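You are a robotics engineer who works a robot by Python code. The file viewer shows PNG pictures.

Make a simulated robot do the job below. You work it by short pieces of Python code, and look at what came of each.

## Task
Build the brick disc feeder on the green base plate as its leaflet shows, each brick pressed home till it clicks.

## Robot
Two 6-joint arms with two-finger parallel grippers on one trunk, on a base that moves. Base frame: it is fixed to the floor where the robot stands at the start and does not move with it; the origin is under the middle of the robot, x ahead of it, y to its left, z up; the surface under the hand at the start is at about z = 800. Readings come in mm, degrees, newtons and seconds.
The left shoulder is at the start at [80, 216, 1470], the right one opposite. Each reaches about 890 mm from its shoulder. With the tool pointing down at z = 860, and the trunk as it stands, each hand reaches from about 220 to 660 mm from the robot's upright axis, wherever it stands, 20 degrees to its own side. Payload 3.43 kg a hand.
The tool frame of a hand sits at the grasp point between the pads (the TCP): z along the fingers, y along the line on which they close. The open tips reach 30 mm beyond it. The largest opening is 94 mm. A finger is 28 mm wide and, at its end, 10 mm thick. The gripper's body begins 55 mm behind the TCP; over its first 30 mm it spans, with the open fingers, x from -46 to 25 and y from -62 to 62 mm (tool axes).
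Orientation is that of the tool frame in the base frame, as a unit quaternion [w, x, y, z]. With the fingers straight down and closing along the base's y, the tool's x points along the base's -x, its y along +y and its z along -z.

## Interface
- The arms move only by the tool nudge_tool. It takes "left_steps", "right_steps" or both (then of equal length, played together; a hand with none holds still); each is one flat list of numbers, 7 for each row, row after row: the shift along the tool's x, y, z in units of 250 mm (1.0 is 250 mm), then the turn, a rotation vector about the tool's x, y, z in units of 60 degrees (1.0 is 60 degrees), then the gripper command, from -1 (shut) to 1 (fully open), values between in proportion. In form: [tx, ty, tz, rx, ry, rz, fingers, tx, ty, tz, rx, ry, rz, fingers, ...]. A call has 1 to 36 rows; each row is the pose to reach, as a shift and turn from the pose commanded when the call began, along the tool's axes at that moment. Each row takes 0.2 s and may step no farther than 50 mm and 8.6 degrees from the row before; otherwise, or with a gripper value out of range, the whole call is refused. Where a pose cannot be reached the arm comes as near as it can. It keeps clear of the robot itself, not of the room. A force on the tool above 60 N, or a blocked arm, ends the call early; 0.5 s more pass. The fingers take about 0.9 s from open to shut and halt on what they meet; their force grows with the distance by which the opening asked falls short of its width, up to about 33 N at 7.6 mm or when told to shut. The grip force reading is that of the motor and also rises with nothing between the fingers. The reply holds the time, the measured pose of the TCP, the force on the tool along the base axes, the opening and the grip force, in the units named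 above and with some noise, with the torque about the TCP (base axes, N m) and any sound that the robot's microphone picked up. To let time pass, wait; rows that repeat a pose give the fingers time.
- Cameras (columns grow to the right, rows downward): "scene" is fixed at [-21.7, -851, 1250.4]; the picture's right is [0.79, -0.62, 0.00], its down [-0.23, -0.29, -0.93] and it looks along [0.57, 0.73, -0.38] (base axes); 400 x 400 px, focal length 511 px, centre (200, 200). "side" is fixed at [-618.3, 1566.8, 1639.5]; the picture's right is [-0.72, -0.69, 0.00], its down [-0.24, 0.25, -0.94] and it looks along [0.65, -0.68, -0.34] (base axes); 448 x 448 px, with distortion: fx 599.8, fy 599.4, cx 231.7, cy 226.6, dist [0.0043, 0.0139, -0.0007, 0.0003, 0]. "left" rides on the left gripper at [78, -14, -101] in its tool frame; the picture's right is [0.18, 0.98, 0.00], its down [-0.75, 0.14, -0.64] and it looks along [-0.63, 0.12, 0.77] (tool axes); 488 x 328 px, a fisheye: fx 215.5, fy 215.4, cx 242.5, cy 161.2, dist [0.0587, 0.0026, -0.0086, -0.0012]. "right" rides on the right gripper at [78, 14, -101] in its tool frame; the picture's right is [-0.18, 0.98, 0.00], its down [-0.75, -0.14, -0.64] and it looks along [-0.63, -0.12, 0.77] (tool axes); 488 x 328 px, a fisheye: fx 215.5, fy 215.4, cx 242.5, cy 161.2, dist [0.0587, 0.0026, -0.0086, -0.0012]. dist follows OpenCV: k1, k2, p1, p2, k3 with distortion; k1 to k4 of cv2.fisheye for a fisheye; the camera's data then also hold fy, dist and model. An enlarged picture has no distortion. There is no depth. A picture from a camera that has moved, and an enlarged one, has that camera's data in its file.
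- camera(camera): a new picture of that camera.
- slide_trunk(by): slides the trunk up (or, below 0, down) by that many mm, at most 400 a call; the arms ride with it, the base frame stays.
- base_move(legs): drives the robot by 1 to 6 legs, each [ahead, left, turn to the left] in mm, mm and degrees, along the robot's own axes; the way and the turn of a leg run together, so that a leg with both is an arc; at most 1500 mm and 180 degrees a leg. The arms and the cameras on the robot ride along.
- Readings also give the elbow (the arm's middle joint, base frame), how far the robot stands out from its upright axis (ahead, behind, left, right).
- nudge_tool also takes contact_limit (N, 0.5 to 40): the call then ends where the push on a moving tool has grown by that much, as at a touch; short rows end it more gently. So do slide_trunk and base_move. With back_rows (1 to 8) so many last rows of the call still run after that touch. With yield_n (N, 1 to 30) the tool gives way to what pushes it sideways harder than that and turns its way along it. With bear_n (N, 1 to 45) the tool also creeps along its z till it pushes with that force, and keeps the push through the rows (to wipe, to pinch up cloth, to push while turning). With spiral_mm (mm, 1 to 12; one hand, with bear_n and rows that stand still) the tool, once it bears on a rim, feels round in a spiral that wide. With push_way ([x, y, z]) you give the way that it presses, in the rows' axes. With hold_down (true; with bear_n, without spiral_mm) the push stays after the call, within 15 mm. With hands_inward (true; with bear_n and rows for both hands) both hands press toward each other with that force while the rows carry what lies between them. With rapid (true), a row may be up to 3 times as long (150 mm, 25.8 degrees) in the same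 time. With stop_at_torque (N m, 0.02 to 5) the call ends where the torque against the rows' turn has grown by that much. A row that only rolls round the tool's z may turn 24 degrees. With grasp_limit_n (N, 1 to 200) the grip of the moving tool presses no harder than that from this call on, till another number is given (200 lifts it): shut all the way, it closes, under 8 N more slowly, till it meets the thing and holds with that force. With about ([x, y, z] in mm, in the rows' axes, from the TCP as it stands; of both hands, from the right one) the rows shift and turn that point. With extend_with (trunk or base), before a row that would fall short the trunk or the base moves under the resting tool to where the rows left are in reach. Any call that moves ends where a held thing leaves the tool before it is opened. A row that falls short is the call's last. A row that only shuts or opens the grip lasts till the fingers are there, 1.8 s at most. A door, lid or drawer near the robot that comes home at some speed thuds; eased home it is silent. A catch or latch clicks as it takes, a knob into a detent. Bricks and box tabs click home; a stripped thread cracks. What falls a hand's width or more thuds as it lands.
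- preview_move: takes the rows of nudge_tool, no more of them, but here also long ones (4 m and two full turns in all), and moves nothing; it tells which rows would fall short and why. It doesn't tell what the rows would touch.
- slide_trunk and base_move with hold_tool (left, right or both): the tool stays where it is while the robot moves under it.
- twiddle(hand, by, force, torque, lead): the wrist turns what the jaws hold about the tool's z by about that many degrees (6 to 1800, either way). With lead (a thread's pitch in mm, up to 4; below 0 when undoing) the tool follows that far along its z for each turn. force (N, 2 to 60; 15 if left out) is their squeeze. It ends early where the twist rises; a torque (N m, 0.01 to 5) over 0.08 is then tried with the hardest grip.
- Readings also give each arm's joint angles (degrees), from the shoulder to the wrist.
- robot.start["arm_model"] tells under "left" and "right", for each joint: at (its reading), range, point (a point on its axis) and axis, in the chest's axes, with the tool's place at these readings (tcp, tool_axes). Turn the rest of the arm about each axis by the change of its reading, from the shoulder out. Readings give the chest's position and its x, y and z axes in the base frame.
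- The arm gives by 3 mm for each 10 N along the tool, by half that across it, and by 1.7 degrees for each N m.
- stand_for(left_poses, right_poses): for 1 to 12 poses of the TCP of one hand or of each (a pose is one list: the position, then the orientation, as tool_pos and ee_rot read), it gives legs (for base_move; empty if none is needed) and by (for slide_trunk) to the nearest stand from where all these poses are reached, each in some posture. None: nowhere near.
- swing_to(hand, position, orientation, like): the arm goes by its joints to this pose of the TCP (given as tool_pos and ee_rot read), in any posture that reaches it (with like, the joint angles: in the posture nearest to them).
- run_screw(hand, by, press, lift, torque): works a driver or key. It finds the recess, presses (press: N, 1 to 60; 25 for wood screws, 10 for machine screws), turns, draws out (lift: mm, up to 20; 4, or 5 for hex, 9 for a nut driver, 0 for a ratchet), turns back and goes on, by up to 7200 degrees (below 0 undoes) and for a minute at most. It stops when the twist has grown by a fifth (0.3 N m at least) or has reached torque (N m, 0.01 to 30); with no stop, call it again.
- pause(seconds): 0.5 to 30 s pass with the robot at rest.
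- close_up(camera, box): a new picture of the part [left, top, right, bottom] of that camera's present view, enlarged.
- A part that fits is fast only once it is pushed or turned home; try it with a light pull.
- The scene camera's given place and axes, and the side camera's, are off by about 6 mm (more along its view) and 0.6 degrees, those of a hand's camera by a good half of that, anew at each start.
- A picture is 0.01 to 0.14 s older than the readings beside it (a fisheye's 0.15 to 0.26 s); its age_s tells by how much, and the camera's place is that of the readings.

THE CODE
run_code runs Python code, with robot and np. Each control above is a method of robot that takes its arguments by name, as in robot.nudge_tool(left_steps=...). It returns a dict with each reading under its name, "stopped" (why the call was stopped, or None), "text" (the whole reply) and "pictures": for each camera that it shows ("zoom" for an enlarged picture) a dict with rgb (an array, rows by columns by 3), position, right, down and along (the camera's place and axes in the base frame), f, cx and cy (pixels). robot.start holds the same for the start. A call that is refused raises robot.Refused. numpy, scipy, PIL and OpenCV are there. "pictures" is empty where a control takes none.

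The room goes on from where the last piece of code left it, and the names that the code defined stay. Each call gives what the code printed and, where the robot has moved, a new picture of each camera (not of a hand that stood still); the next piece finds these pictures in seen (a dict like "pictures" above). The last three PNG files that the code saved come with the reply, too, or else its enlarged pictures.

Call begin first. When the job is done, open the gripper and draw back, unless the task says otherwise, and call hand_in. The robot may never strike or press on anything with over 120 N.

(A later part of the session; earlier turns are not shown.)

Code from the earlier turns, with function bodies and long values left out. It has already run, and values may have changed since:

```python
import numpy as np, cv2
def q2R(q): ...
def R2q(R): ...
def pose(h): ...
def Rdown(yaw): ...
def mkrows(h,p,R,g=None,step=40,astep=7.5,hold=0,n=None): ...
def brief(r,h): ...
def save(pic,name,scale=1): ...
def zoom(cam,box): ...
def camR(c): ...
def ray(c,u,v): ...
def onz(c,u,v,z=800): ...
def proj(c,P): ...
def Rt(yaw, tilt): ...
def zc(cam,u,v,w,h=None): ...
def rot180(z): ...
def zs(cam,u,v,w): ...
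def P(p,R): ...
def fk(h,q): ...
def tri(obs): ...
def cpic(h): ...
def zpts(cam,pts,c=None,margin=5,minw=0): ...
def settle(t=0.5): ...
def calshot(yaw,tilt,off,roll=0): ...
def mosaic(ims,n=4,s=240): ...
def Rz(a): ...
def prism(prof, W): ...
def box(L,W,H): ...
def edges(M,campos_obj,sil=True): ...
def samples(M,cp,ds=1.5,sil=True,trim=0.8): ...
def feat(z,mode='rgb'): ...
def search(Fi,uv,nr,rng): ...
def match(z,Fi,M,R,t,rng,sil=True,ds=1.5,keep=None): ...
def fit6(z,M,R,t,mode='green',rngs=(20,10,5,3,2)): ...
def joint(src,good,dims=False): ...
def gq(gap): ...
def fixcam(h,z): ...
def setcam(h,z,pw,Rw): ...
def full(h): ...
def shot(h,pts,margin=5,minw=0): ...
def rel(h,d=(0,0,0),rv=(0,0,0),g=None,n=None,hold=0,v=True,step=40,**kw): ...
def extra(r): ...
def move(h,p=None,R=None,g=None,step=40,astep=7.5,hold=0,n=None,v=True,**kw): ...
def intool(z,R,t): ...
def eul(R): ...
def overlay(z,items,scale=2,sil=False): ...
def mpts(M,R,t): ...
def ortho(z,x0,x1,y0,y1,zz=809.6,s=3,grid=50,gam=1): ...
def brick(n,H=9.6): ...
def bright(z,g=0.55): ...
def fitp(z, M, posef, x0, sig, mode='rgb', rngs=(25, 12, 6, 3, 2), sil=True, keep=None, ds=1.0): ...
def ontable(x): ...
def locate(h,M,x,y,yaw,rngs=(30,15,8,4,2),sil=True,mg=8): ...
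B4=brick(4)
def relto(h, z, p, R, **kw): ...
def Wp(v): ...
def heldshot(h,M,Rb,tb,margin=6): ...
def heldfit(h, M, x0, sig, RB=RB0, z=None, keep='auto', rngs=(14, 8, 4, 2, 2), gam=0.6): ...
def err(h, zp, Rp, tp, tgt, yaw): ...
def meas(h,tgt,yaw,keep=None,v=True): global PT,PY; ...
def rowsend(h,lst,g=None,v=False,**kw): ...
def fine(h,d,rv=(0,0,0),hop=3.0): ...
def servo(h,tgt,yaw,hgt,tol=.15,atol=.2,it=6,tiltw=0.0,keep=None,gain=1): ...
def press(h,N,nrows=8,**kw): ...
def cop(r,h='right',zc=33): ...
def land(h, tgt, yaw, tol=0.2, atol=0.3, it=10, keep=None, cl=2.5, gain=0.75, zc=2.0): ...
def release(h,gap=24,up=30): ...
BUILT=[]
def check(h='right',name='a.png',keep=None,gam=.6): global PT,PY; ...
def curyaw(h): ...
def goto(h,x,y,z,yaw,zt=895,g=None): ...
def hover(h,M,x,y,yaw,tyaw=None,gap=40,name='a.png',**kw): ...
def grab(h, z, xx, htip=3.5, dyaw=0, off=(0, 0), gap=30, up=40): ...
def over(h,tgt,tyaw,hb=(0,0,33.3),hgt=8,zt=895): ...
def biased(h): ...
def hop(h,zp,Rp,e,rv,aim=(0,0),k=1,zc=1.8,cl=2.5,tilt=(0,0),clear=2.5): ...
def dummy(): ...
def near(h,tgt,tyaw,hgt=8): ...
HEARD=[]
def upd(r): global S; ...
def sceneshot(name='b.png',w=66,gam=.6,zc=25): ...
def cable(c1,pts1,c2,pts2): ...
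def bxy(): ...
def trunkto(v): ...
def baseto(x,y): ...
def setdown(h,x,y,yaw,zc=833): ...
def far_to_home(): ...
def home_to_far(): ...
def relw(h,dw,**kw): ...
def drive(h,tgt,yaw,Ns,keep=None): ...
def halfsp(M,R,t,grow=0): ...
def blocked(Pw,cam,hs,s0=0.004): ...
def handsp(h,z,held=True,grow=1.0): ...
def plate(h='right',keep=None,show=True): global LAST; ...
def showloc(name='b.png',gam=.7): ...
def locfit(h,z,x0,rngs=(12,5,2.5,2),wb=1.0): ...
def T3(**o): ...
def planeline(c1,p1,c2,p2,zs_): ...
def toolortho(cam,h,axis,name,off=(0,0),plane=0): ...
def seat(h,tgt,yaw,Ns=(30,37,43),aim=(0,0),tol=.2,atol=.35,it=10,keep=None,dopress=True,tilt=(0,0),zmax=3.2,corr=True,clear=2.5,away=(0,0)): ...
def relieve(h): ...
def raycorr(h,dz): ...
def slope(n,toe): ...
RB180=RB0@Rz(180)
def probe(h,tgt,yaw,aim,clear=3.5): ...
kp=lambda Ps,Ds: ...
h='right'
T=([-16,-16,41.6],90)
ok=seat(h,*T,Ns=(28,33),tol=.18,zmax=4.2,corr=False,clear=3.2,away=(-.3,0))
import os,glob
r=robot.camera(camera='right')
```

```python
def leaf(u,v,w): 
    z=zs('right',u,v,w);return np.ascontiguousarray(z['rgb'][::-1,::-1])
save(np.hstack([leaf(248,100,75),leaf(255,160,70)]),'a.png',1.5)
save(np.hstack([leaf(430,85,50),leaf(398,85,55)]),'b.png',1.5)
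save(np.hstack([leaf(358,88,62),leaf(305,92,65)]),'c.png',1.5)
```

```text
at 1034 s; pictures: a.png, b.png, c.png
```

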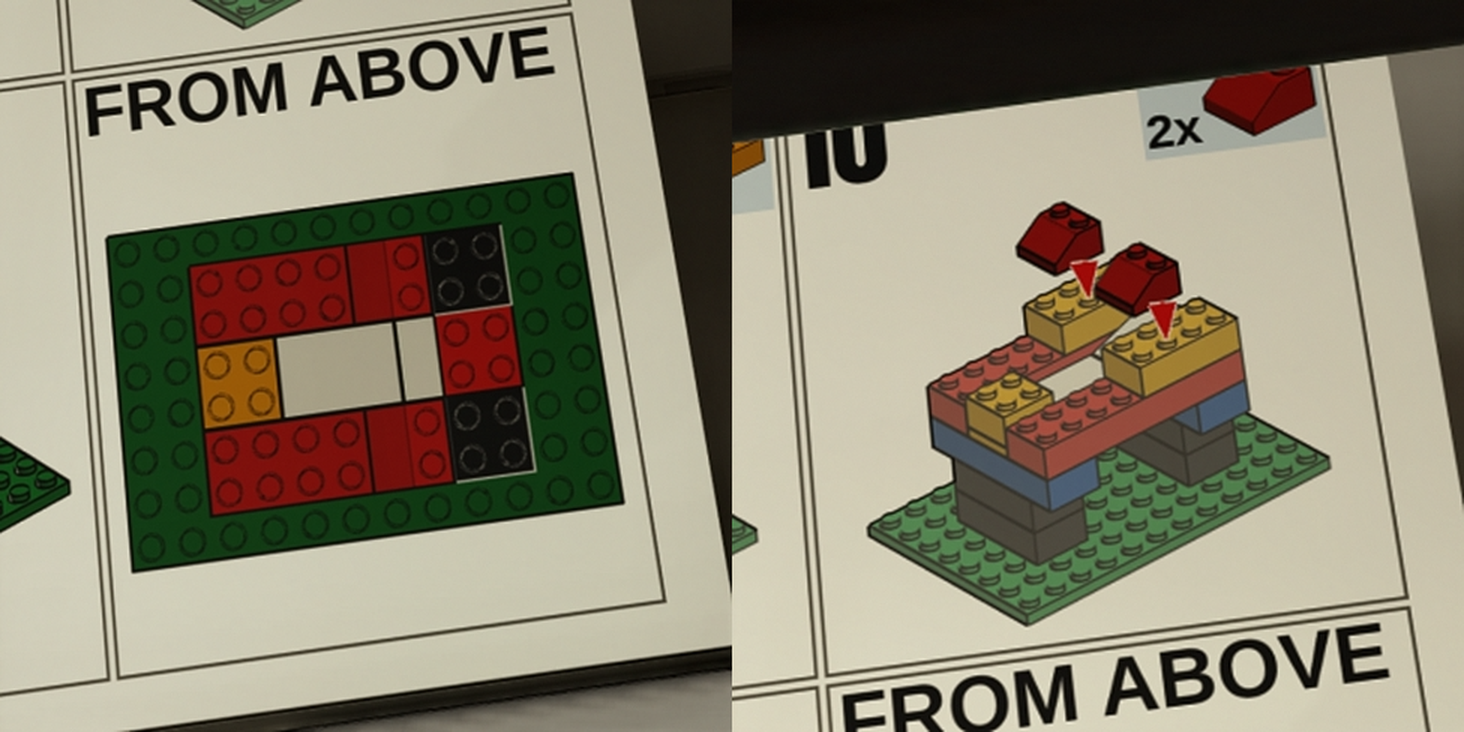

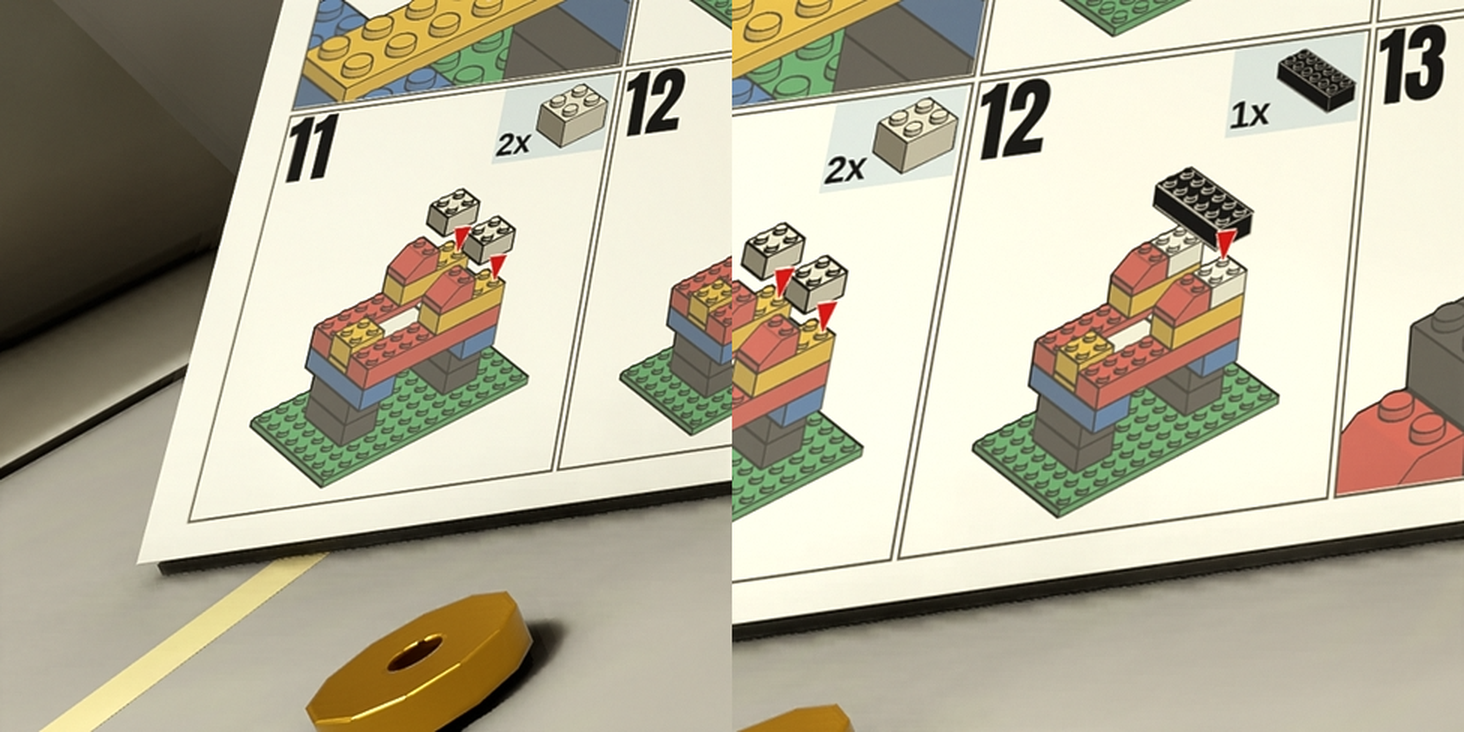

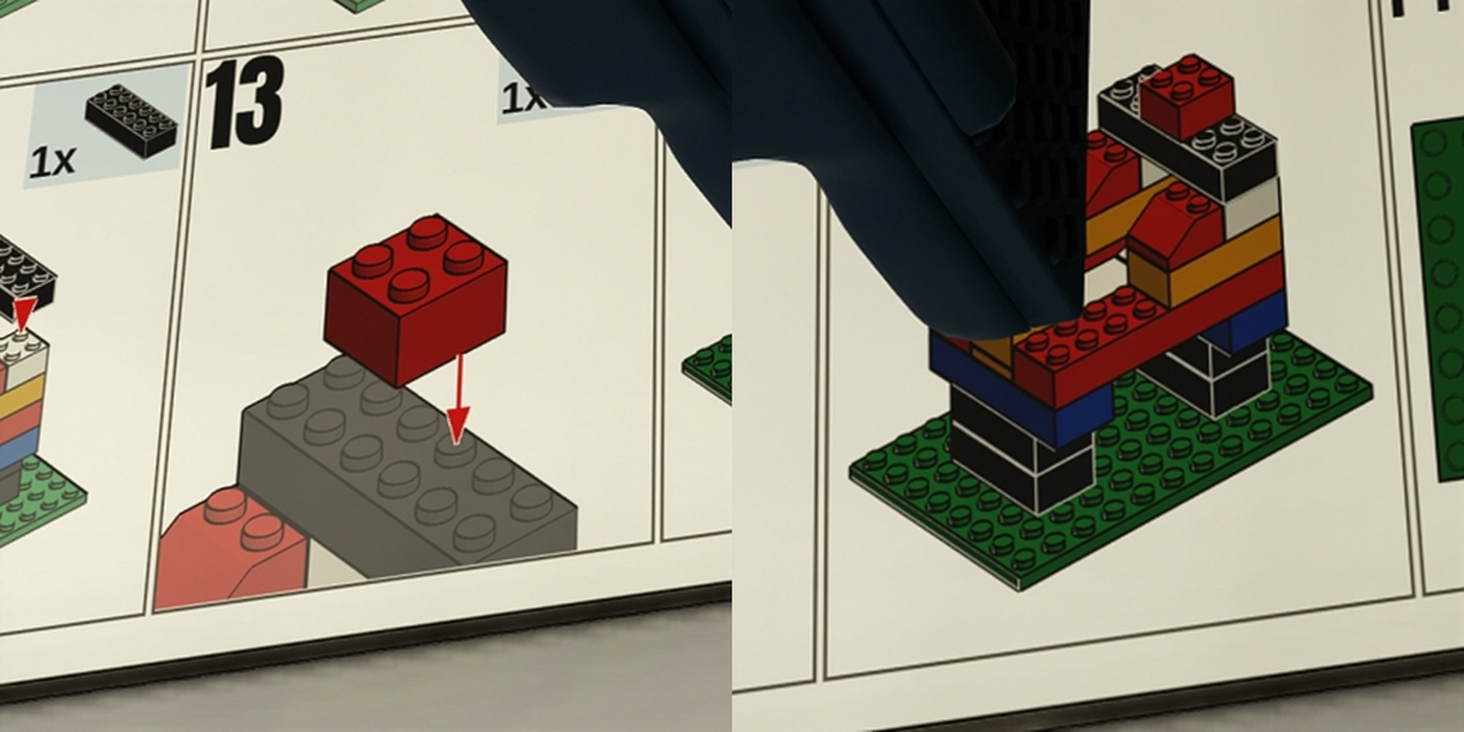

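```python
RS=slope(2,3.2)
move(h,[530,-370,930],Rdown(-20),g=gq(40),v=False)
move(h,[470,-350,900],Rdown(-80),v=False)
xx,z=hover(h,RS,423,-336,90,tyaw=-90,gap=40,name='a.png',zt=895);print(xx)
```

```text
located [ 424.17 -336.74   90.28  799.77] med 0.17 inl 0.77
[ 424.17368063 -336.73828982   90.27589417  799.76708802]
at 1040 s; pictures: scene, right, side, a.png
```

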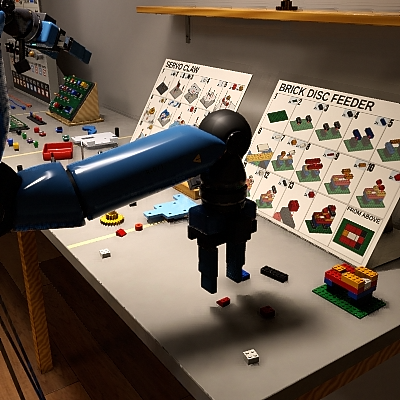

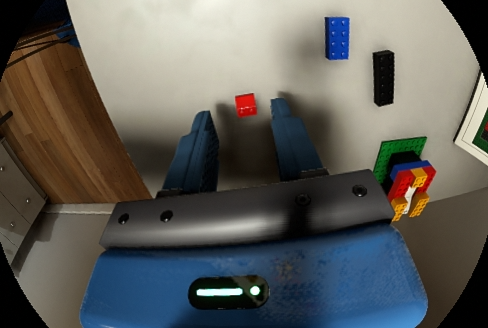

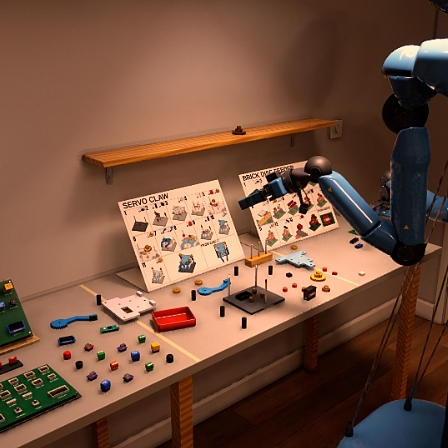

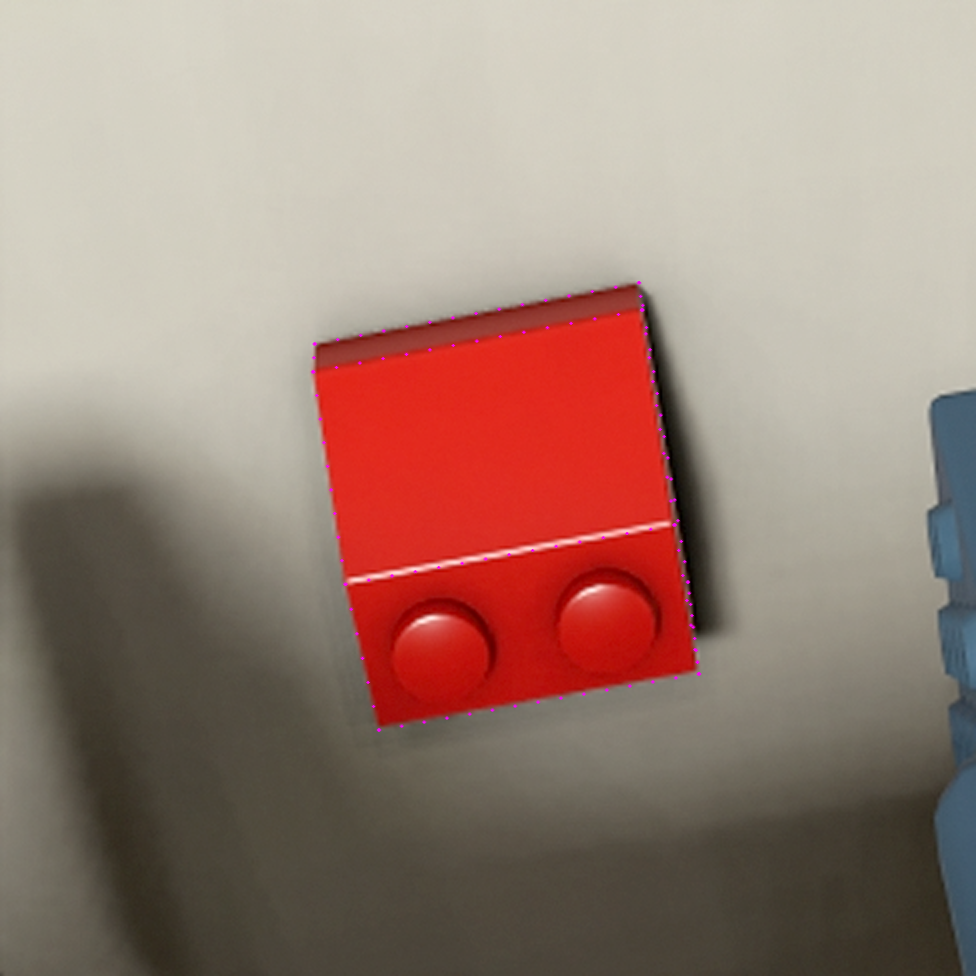

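```python
grab(h,z,xx,htip=2.3,dyaw=-180,off=(0,0),gap=30)
T=([16,-8,51.2],90)
move(h,[480,-370,905],None,v=False)
over(h,T[0],-90,hb=(0,0,32.4),hgt=10,zt=912)
hx,im=heldfit(h,RS,[0,0,32.4,0,0,0],[2,.3,.6,.2,.3,.5],RB=RB180);save(im,'a.png');biased(h)
meas(h,*T);showloc('b.png')
```

```text
touch [425.8, -337.2, 831.0] True
grip 14.6 33.1 [-0.2, -0.2, 0.5]
lifted 14.6 [0.0, 0.4, 0.8]
held [-0.42  0.   32.77  0.01  0.15 -0.18] med 0.22 inl 0.86 sd [0.12 0.3  0.24 0.2  0.23 0.2 ]
 e [1.27 0.6  8.75] rv [ 0.09 -0.07  0.15] plate [ 590.12 -448.53   -1.76  799.94] med 0.41 inl 0.81 [607.2, -455.6, 893.1] 1050.4
at 1050 s; pictures: scene, right, side, a.png, b.png
```

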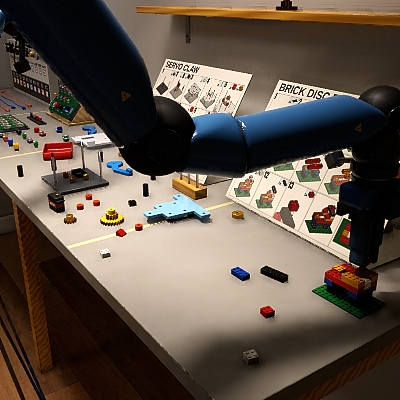

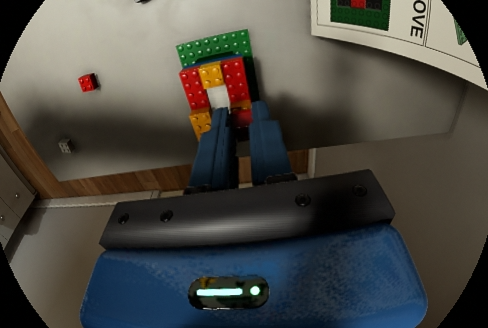

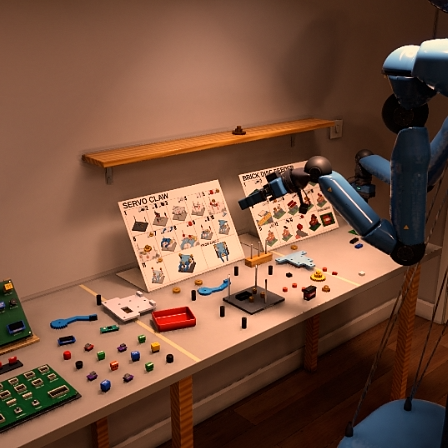

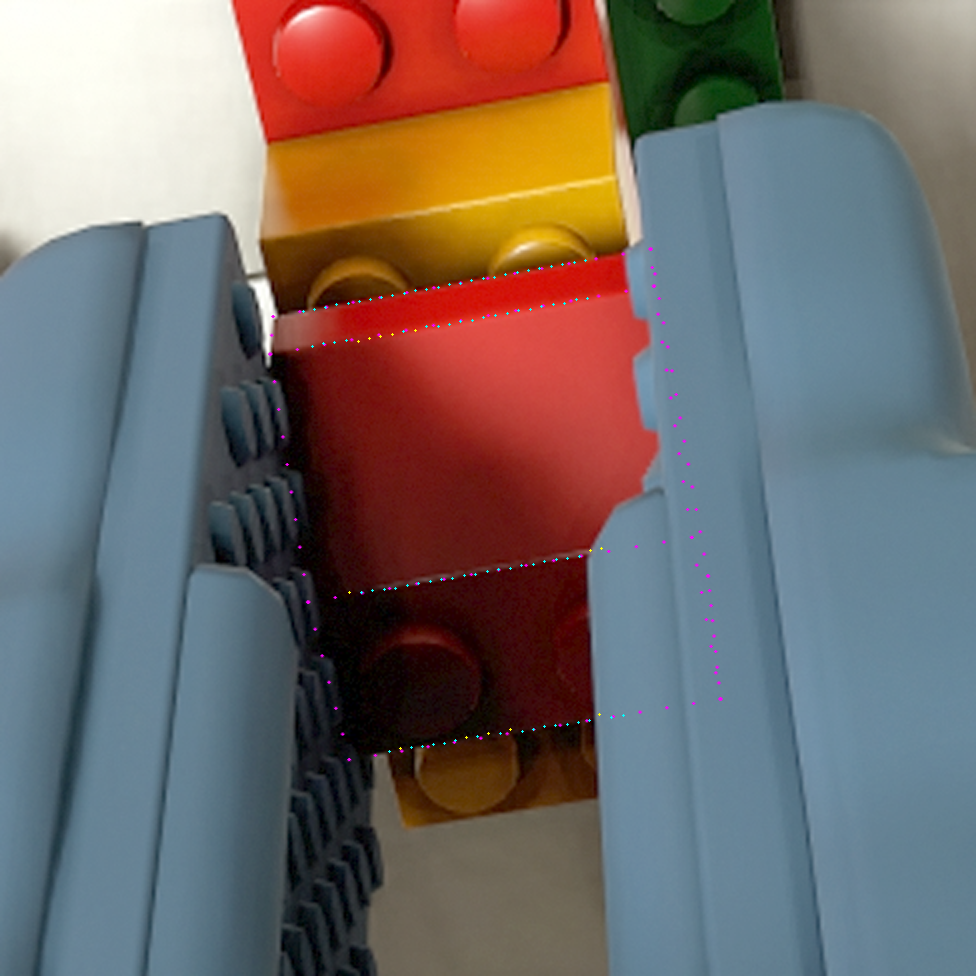

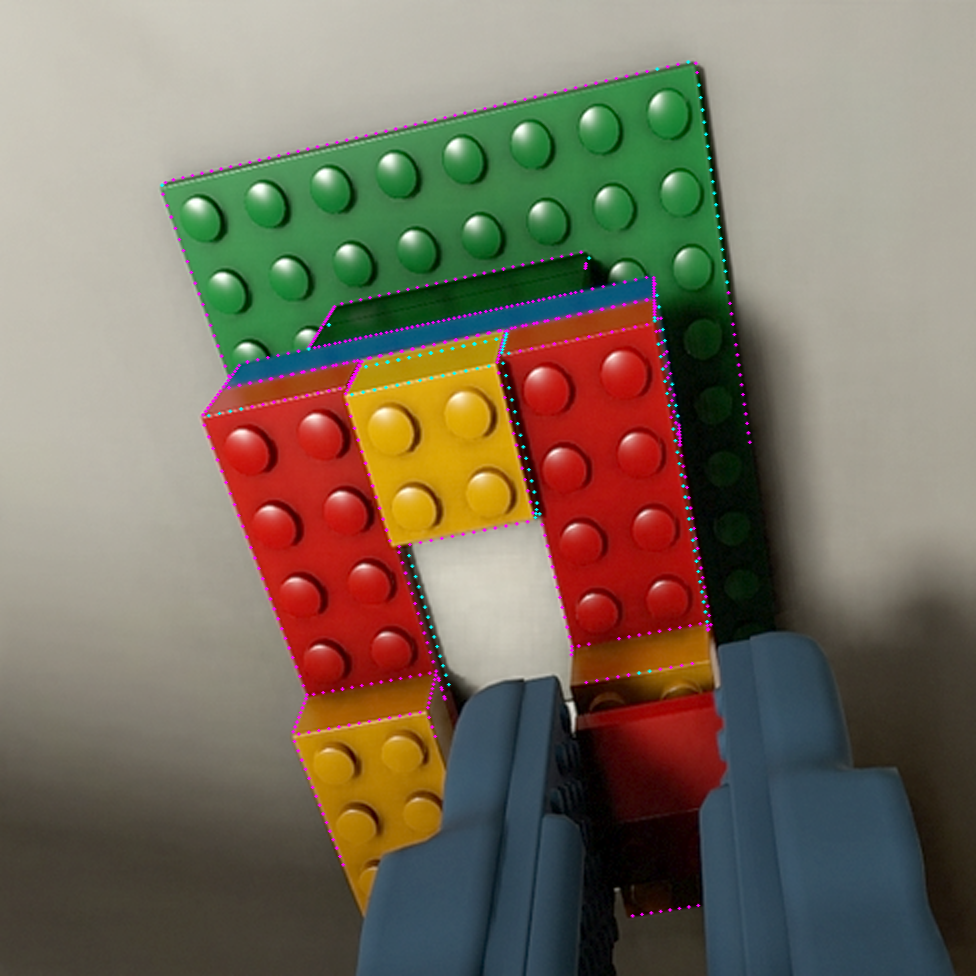

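```python
print('probe',probe(h,*T,(0,1.1),clear=3.0))
ok=seat(h,*T,Ns=(16,21,26),tol=.18,atol=.6,zmax=3.4,corr=False,clear=2.6);print(ok,HEARD[-2:])
```

```text
e [1.31 0.6  8.86] rv [ 0.09 -0.08  0.15] plate [ 590.09 -448.52   -1.76  799.84] med 0.36 inl 0.81 [607.2, -455.6, 893.1] 1050.4
 e [0.39 1.01 1.43] rv [ 0.06 -0.04  0.14] plate [ 591.75 -450.03   -1.78  800.74] med 0.36 inl 0.79 [607.8, -457.0, 886.2] 1054.0
   corr -0.29
probe True
 e [0.49 1.17 1.9 ] rv [ 0.06 -0.04  0.13] plate [ 591.69 -450.02   -1.77  800.56] med 0.38 inl 0.78 [607.8, -457.0, 886.2] 1054.0
 e [ 0.08 -0.12  1.47] rv [ 0.03 -0.12 -0.29] plate [ 589.78 -449.13   -1.88  799.19] med 0.36 inl 0.78 [605.6, -457.1, 884.6] 1057.5
   **  1059.2 heard: click
   >> heard: click
   F [-2.1, -0.4, 15.5] cop [-3.3  2.1]
 e [ 0.11 -0.19 -0.02] rv [ 0.15  0.03 -0.33] plate [ 589.88 -449.57   -1.87  799.92] med 0.36 inl 0.80 [606.1, -458.2, 883.1] 1059.8
True [(1025.2, 'heard: click'), (1059.2, 'heard: click')]
at 1060 s; pictures: scene, right, side, 1631_zoom.png, 1637_zoom.png, 1641_zoom.png
```

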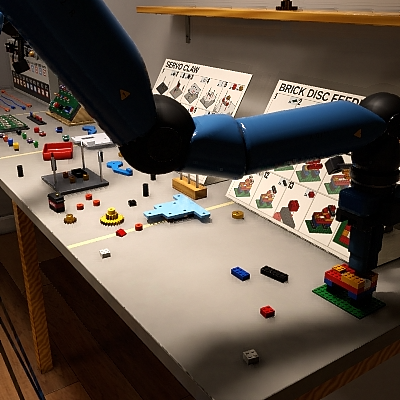

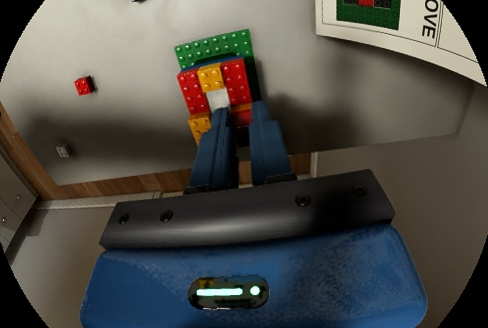

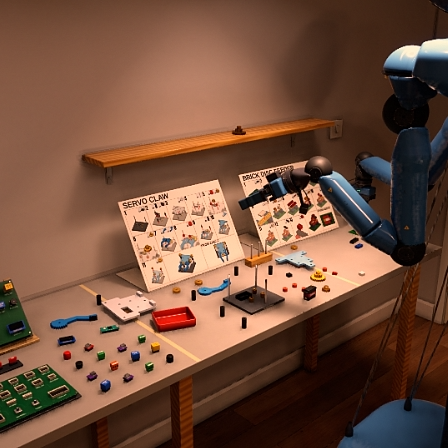

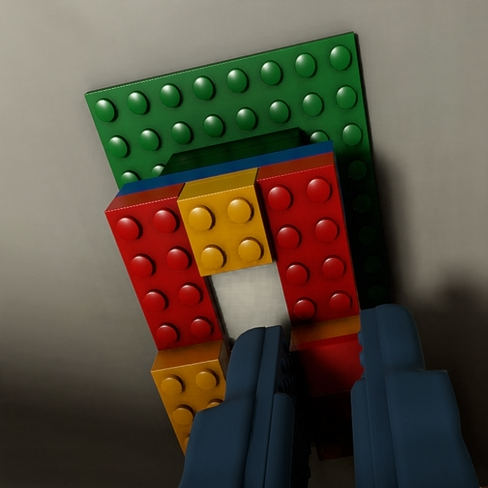

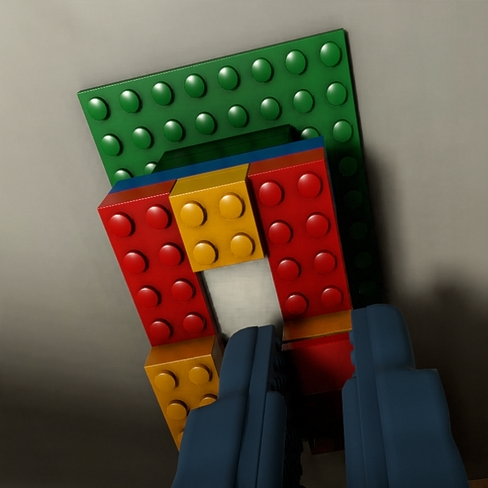

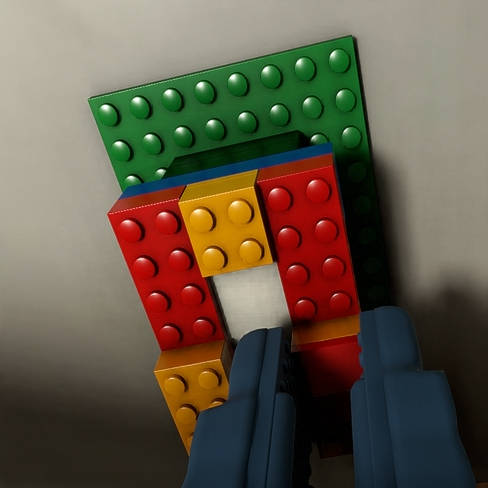

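```python
release('right',gap=22); BUILT.append((RS,*T)); rel('right',(0,0,-10),g=gq(60),v=False); check(name='b.png')
move(h,[520,-330,920],Rdown(-20),v=False)
move(h,[450,-150,910],Rdown(60),g=gq(40),v=False)
move(h,[423,-30,900],Rdown(102),v=True);settle(.6)
xx,z,im=locate(h,RS,423,-20,-78);save(im,'a.png');print(xx)
```

```text
released [-0.2, -0.2, 0.3] [-0.1, 0.1, -0.1] 21.6
plate [ 591.29 -450.24   -2.03  799.79   -0.08    0.01] med 0.42 inl 0.82 sd [0.03 0.03 0.03 0.08 0.03 0.03]
right t 1072.1 pos [424.8, -28.9, 899.6] F [0.3, 0.3, 0.3] T [-0.02, -0.01, -0.01] gap 39.6 gf 0.0 stop None
located [423.58 -20.16 -67.96 800.07] med 0.34 inl 0.76
[423.57546732 -20.15641613 -67.95595695 800.06530786]
at 1073 s; pictures: scene, right, side, b.png, a.png
```

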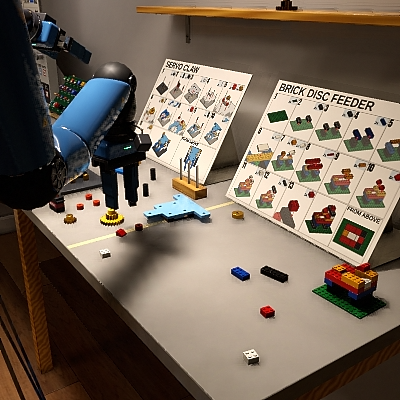

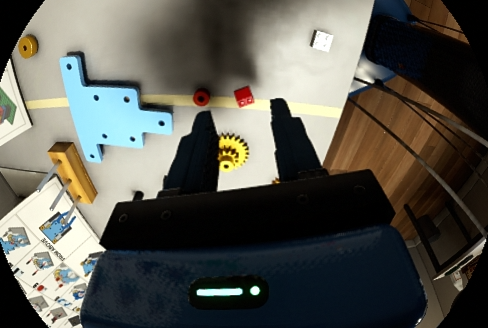

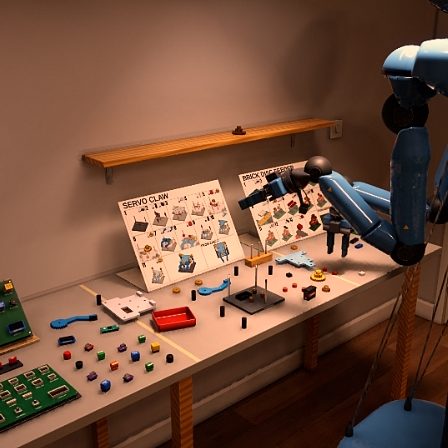

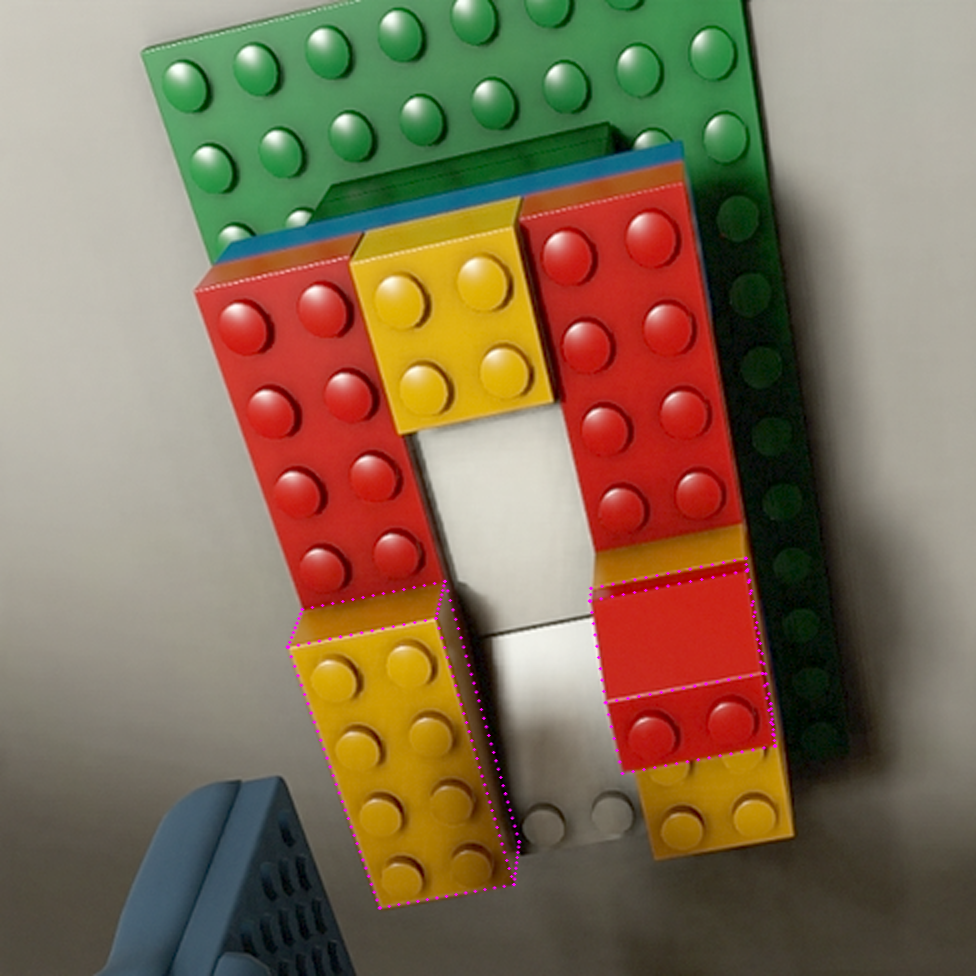

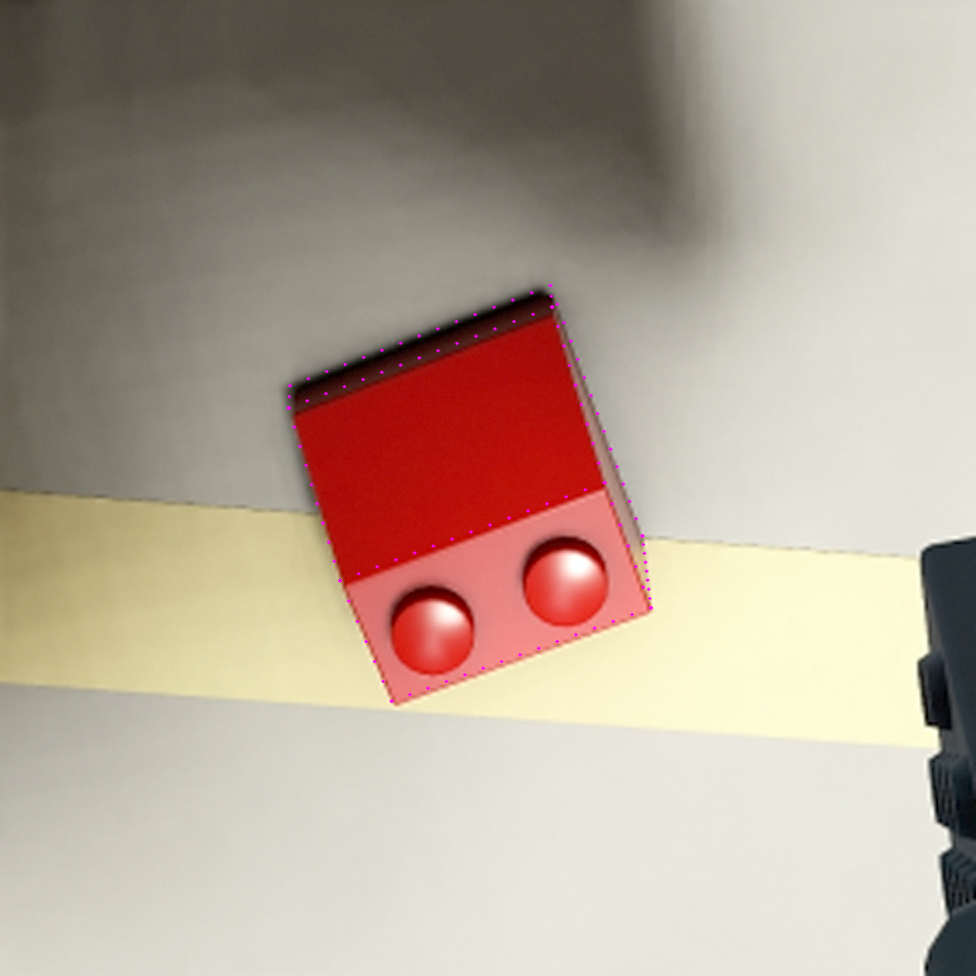

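```python
xx,z=hover(h,RS,xx[0],xx[1],xx[2],tyaw=112,gap=36,name='c.png',zt=895);print(xx)
assert abs(xx[0]-423.6)<3 and abs(xx[1]+20)<3 and abs(xx[2]+68)<3
grab(h,z,xx,htip=2.3,dyaw=180,off=(0,0),gap=27)
T=([-16,-8,51.2],90)
move(h,[430,-60,905],Rdown(95),v=False)
move(h,[470,-220,912],Rdown(0),v=False)
move(h,[530,-380,915],Rdown(-80),v=False)
over(h,T[0],-90,hb=(0,0,32.6),hgt=12,zt=915)
hx,im=heldfit(h,RS,[0,0,32.6,0,0,0],[2,.3,.6,.2,.3,.5],RB=RB180);save(im,'a.png');biased(h)
meas(h,*T);showloc('b.png')
```

```text
located [422.61 -20.25 -67.94 799.86] med 0.94 inl 0.53
[422.60774797 -20.24730902 -67.93587925 799.86245618]
touch [423.1, -20.9, 830.5] True
grip 14.6 33.0 [0.4, 0.0, 0.7]
lifted 14.6 [0.3, -0.1, -0.2]
held [ 0.34  0.   32.8  -0.   -0.11 -0.01] med 0.77 inl 0.55 sd [0.16 0.3  0.29 0.2  0.27 0.23]
 e [-0.35  0.87 11.36] rv [-0.1   0.18 -0.1 ] plate [ 590.68 -448.92   -1.94  800.67] med 0.29 inl 0.82 [574.9, -455.5, 895.7] 1091.2
at 1091 s; pictures: scene, right, side, c.png, a.png, b.png
```

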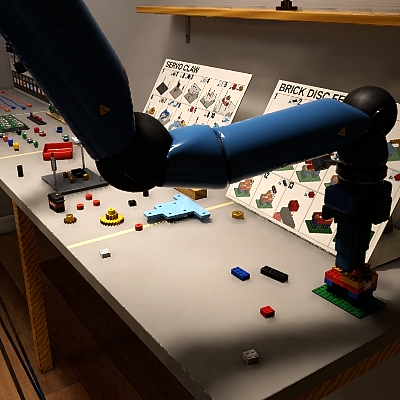

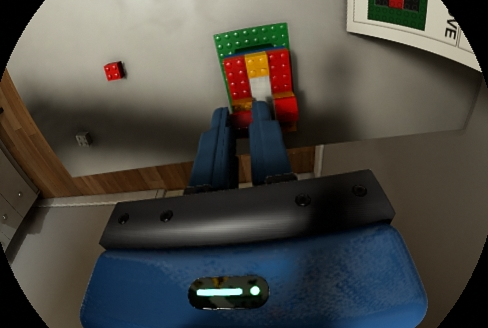

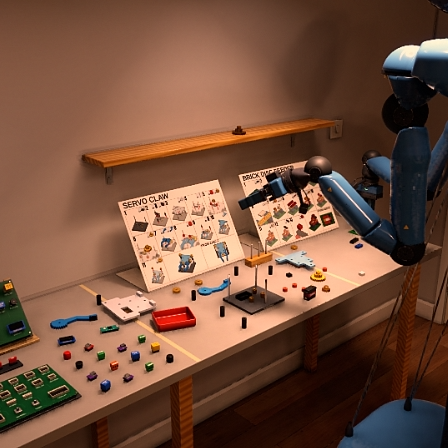

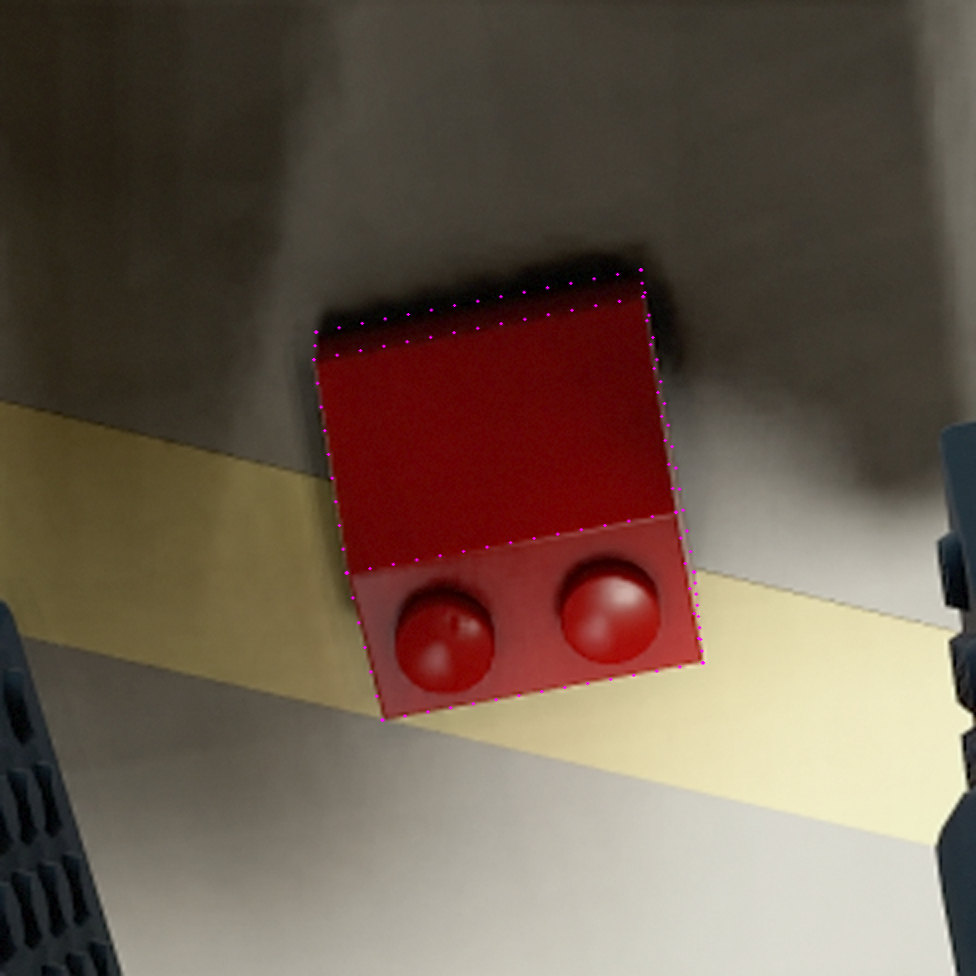

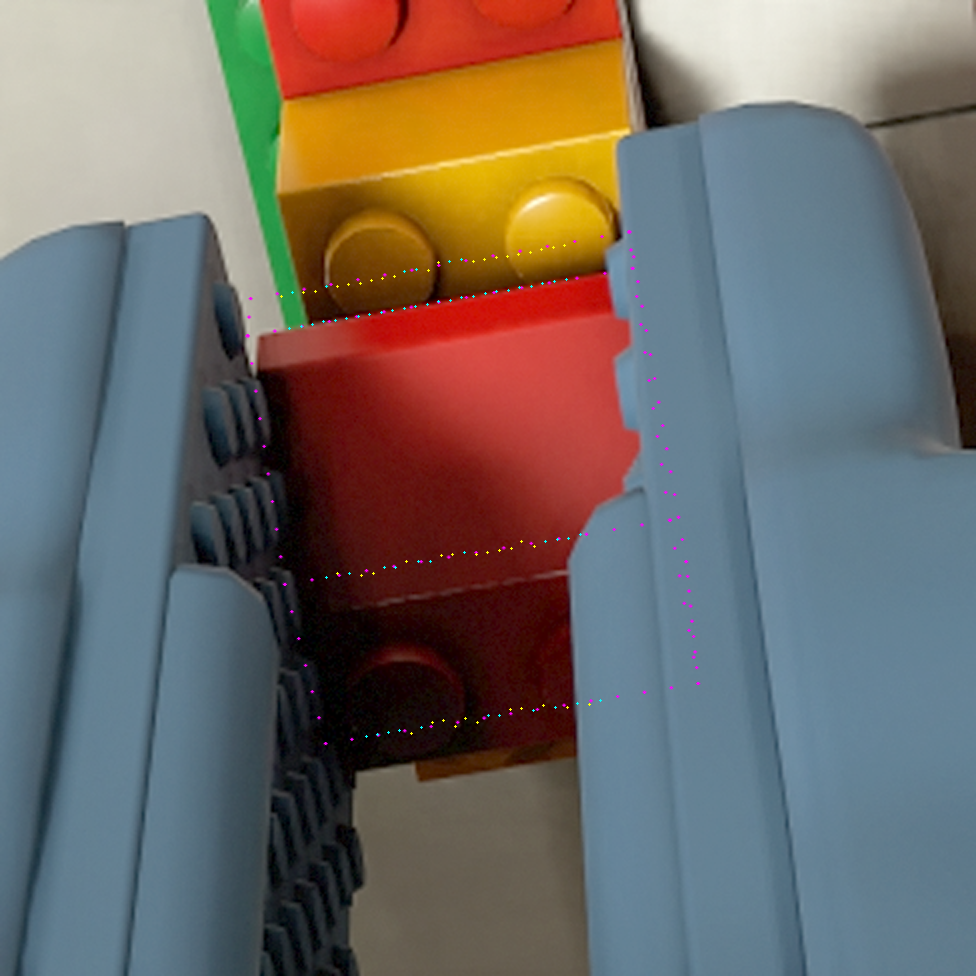

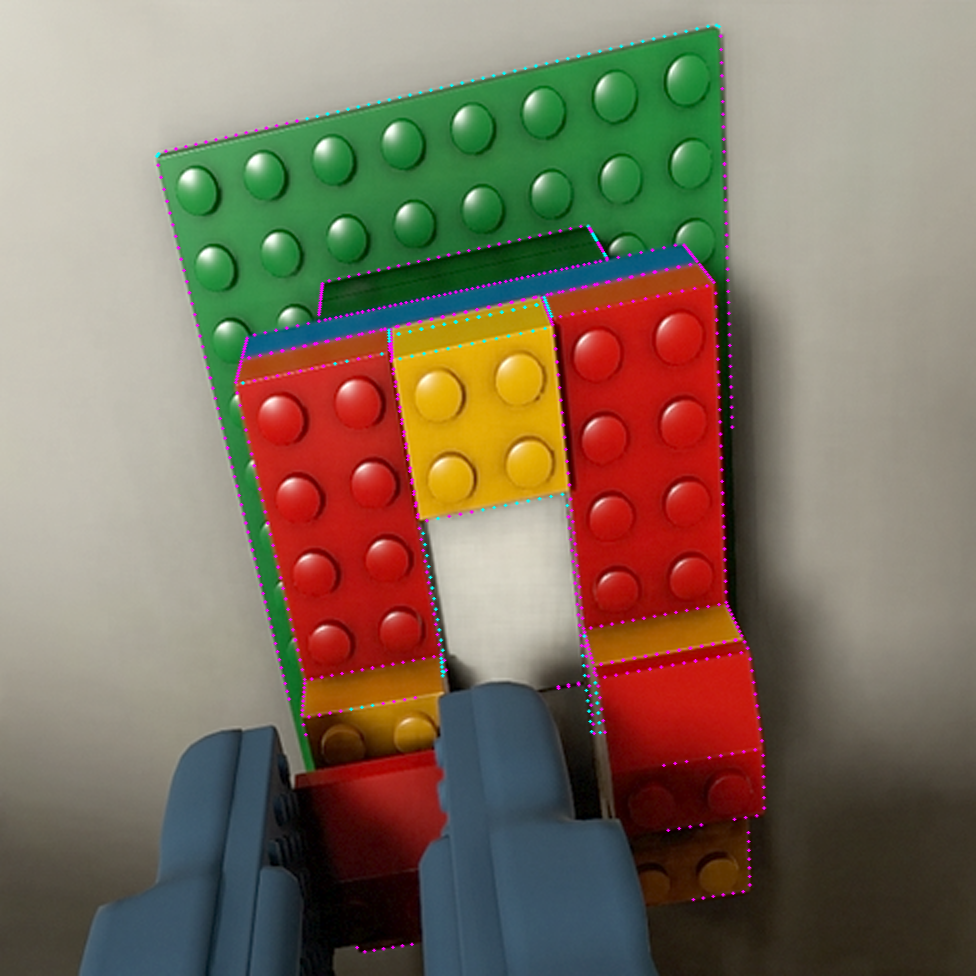

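```python
hx,im=heldfit(h,RS,[-1.3,0,32.8,0,0,0],[2,.3,.6,.2,.3,.5],RB=RB180,rngs=(6,4,2,2));save(im,'a.png');biased(h)
meas(h,*T);
```

```text
held [-1.13 -0.   32.53 -0.02  0.33  0.16] med 0.31 inl 0.89 sd [0.1  0.3  0.19 0.2  0.22 0.22]
 e [-0.36 -0.62 11.66] rv [ 0.33  0.16 -0.27] plate [ 590.68 -448.9    -1.92  800.64] med 0.30 inl 0.83 [574.9, -455.5, 895.7] 1091.2
at 1091 s; pictures: a.png
```

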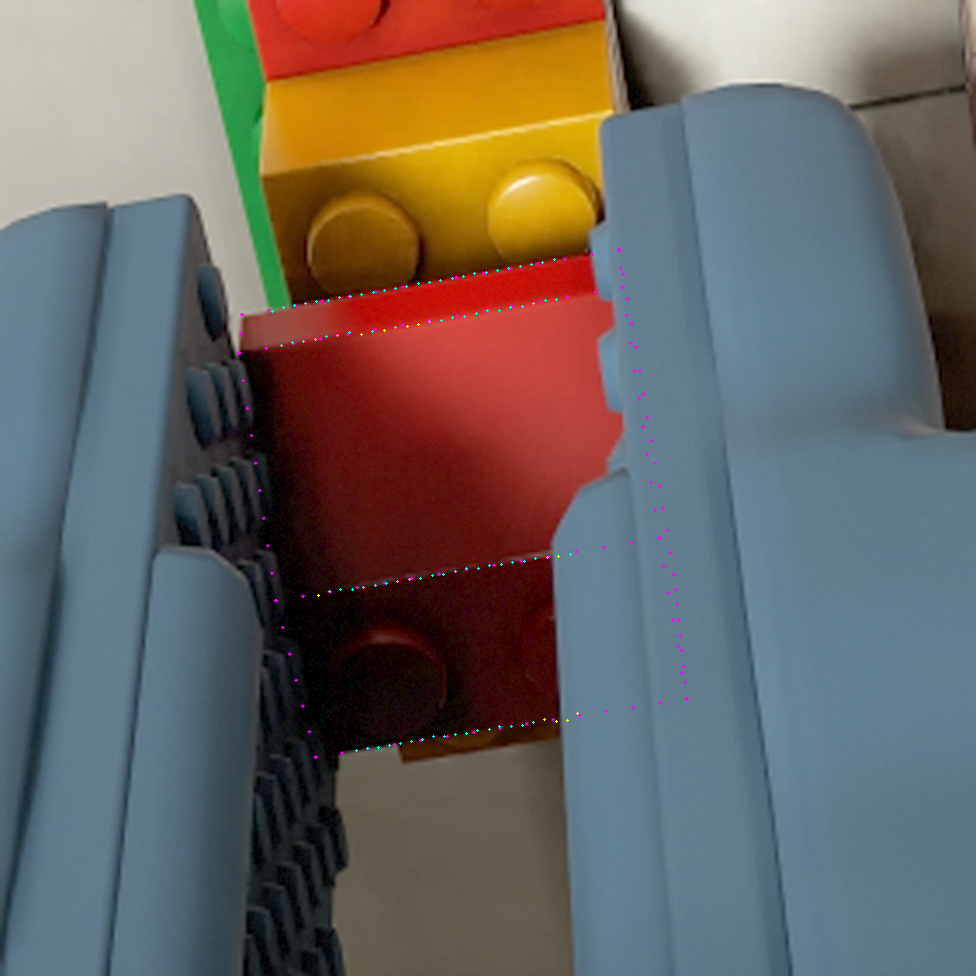

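```python
print('probe',probe(h,*T,(0,1.1),clear=3.0))
ok=seat(h,*T,Ns=(16,21,26),tol=.18,atol=.6,zmax=3.4,corr=False,clear=2.6);print(ok,HEARD[-2:])
```

```text
e [-0.36 -0.62 11.67] rv [ 0.33  0.16 -0.27] plate [ 590.68 -448.9    -1.93  800.63] med 0.30 inl 0.82 [574.9, -455.5, 895.7] 1091.2
 e [0.16 0.74 1.  ] rv [-0.05 -0.2   0.23] plate [ 590.46 -450.15   -1.87  800.58] med 0.32 inl 0.76 [575.2, -455.0, 885.4] 1094.7
   corr -0.72
probe True
 e [0.18 1.15 1.56] rv [-0.05 -0.19  0.23] plate [ 590.51 -450.15   -1.87  800.74] med 0.34 inl 0.77 [575.2, -455.0, 885.4] 1094.7
 e [ 0.1  -0.04  1.35] rv [ 0.69 -0.12 -0.11] plate [ 591.2  -449.92   -2.02  800.39] med 0.33 inl 0.77 [575.7, -455.9, 884.8] 1098.1
   **  1099.8 heard: click
   >> heard: click
   F [-0.7, -0.2, 15.8] cop [-2.3 -3.4]
 e [ 0.09 -0.07  0.02] rv [ 0.45 -0.43 -0.12] plate [ 591.29 -450.21   -2.01  799.75] med 0.37 inl 0.79 [574.8, -456.9, 882.6] 1100.3
True [(1059.2, 'heard: click'), (1099.8, 'heard: click')]
at 1100 s; pictures: scene, right, side, 1695_zoom.png, 1701_zoom.png, 1705_zoom.png
```

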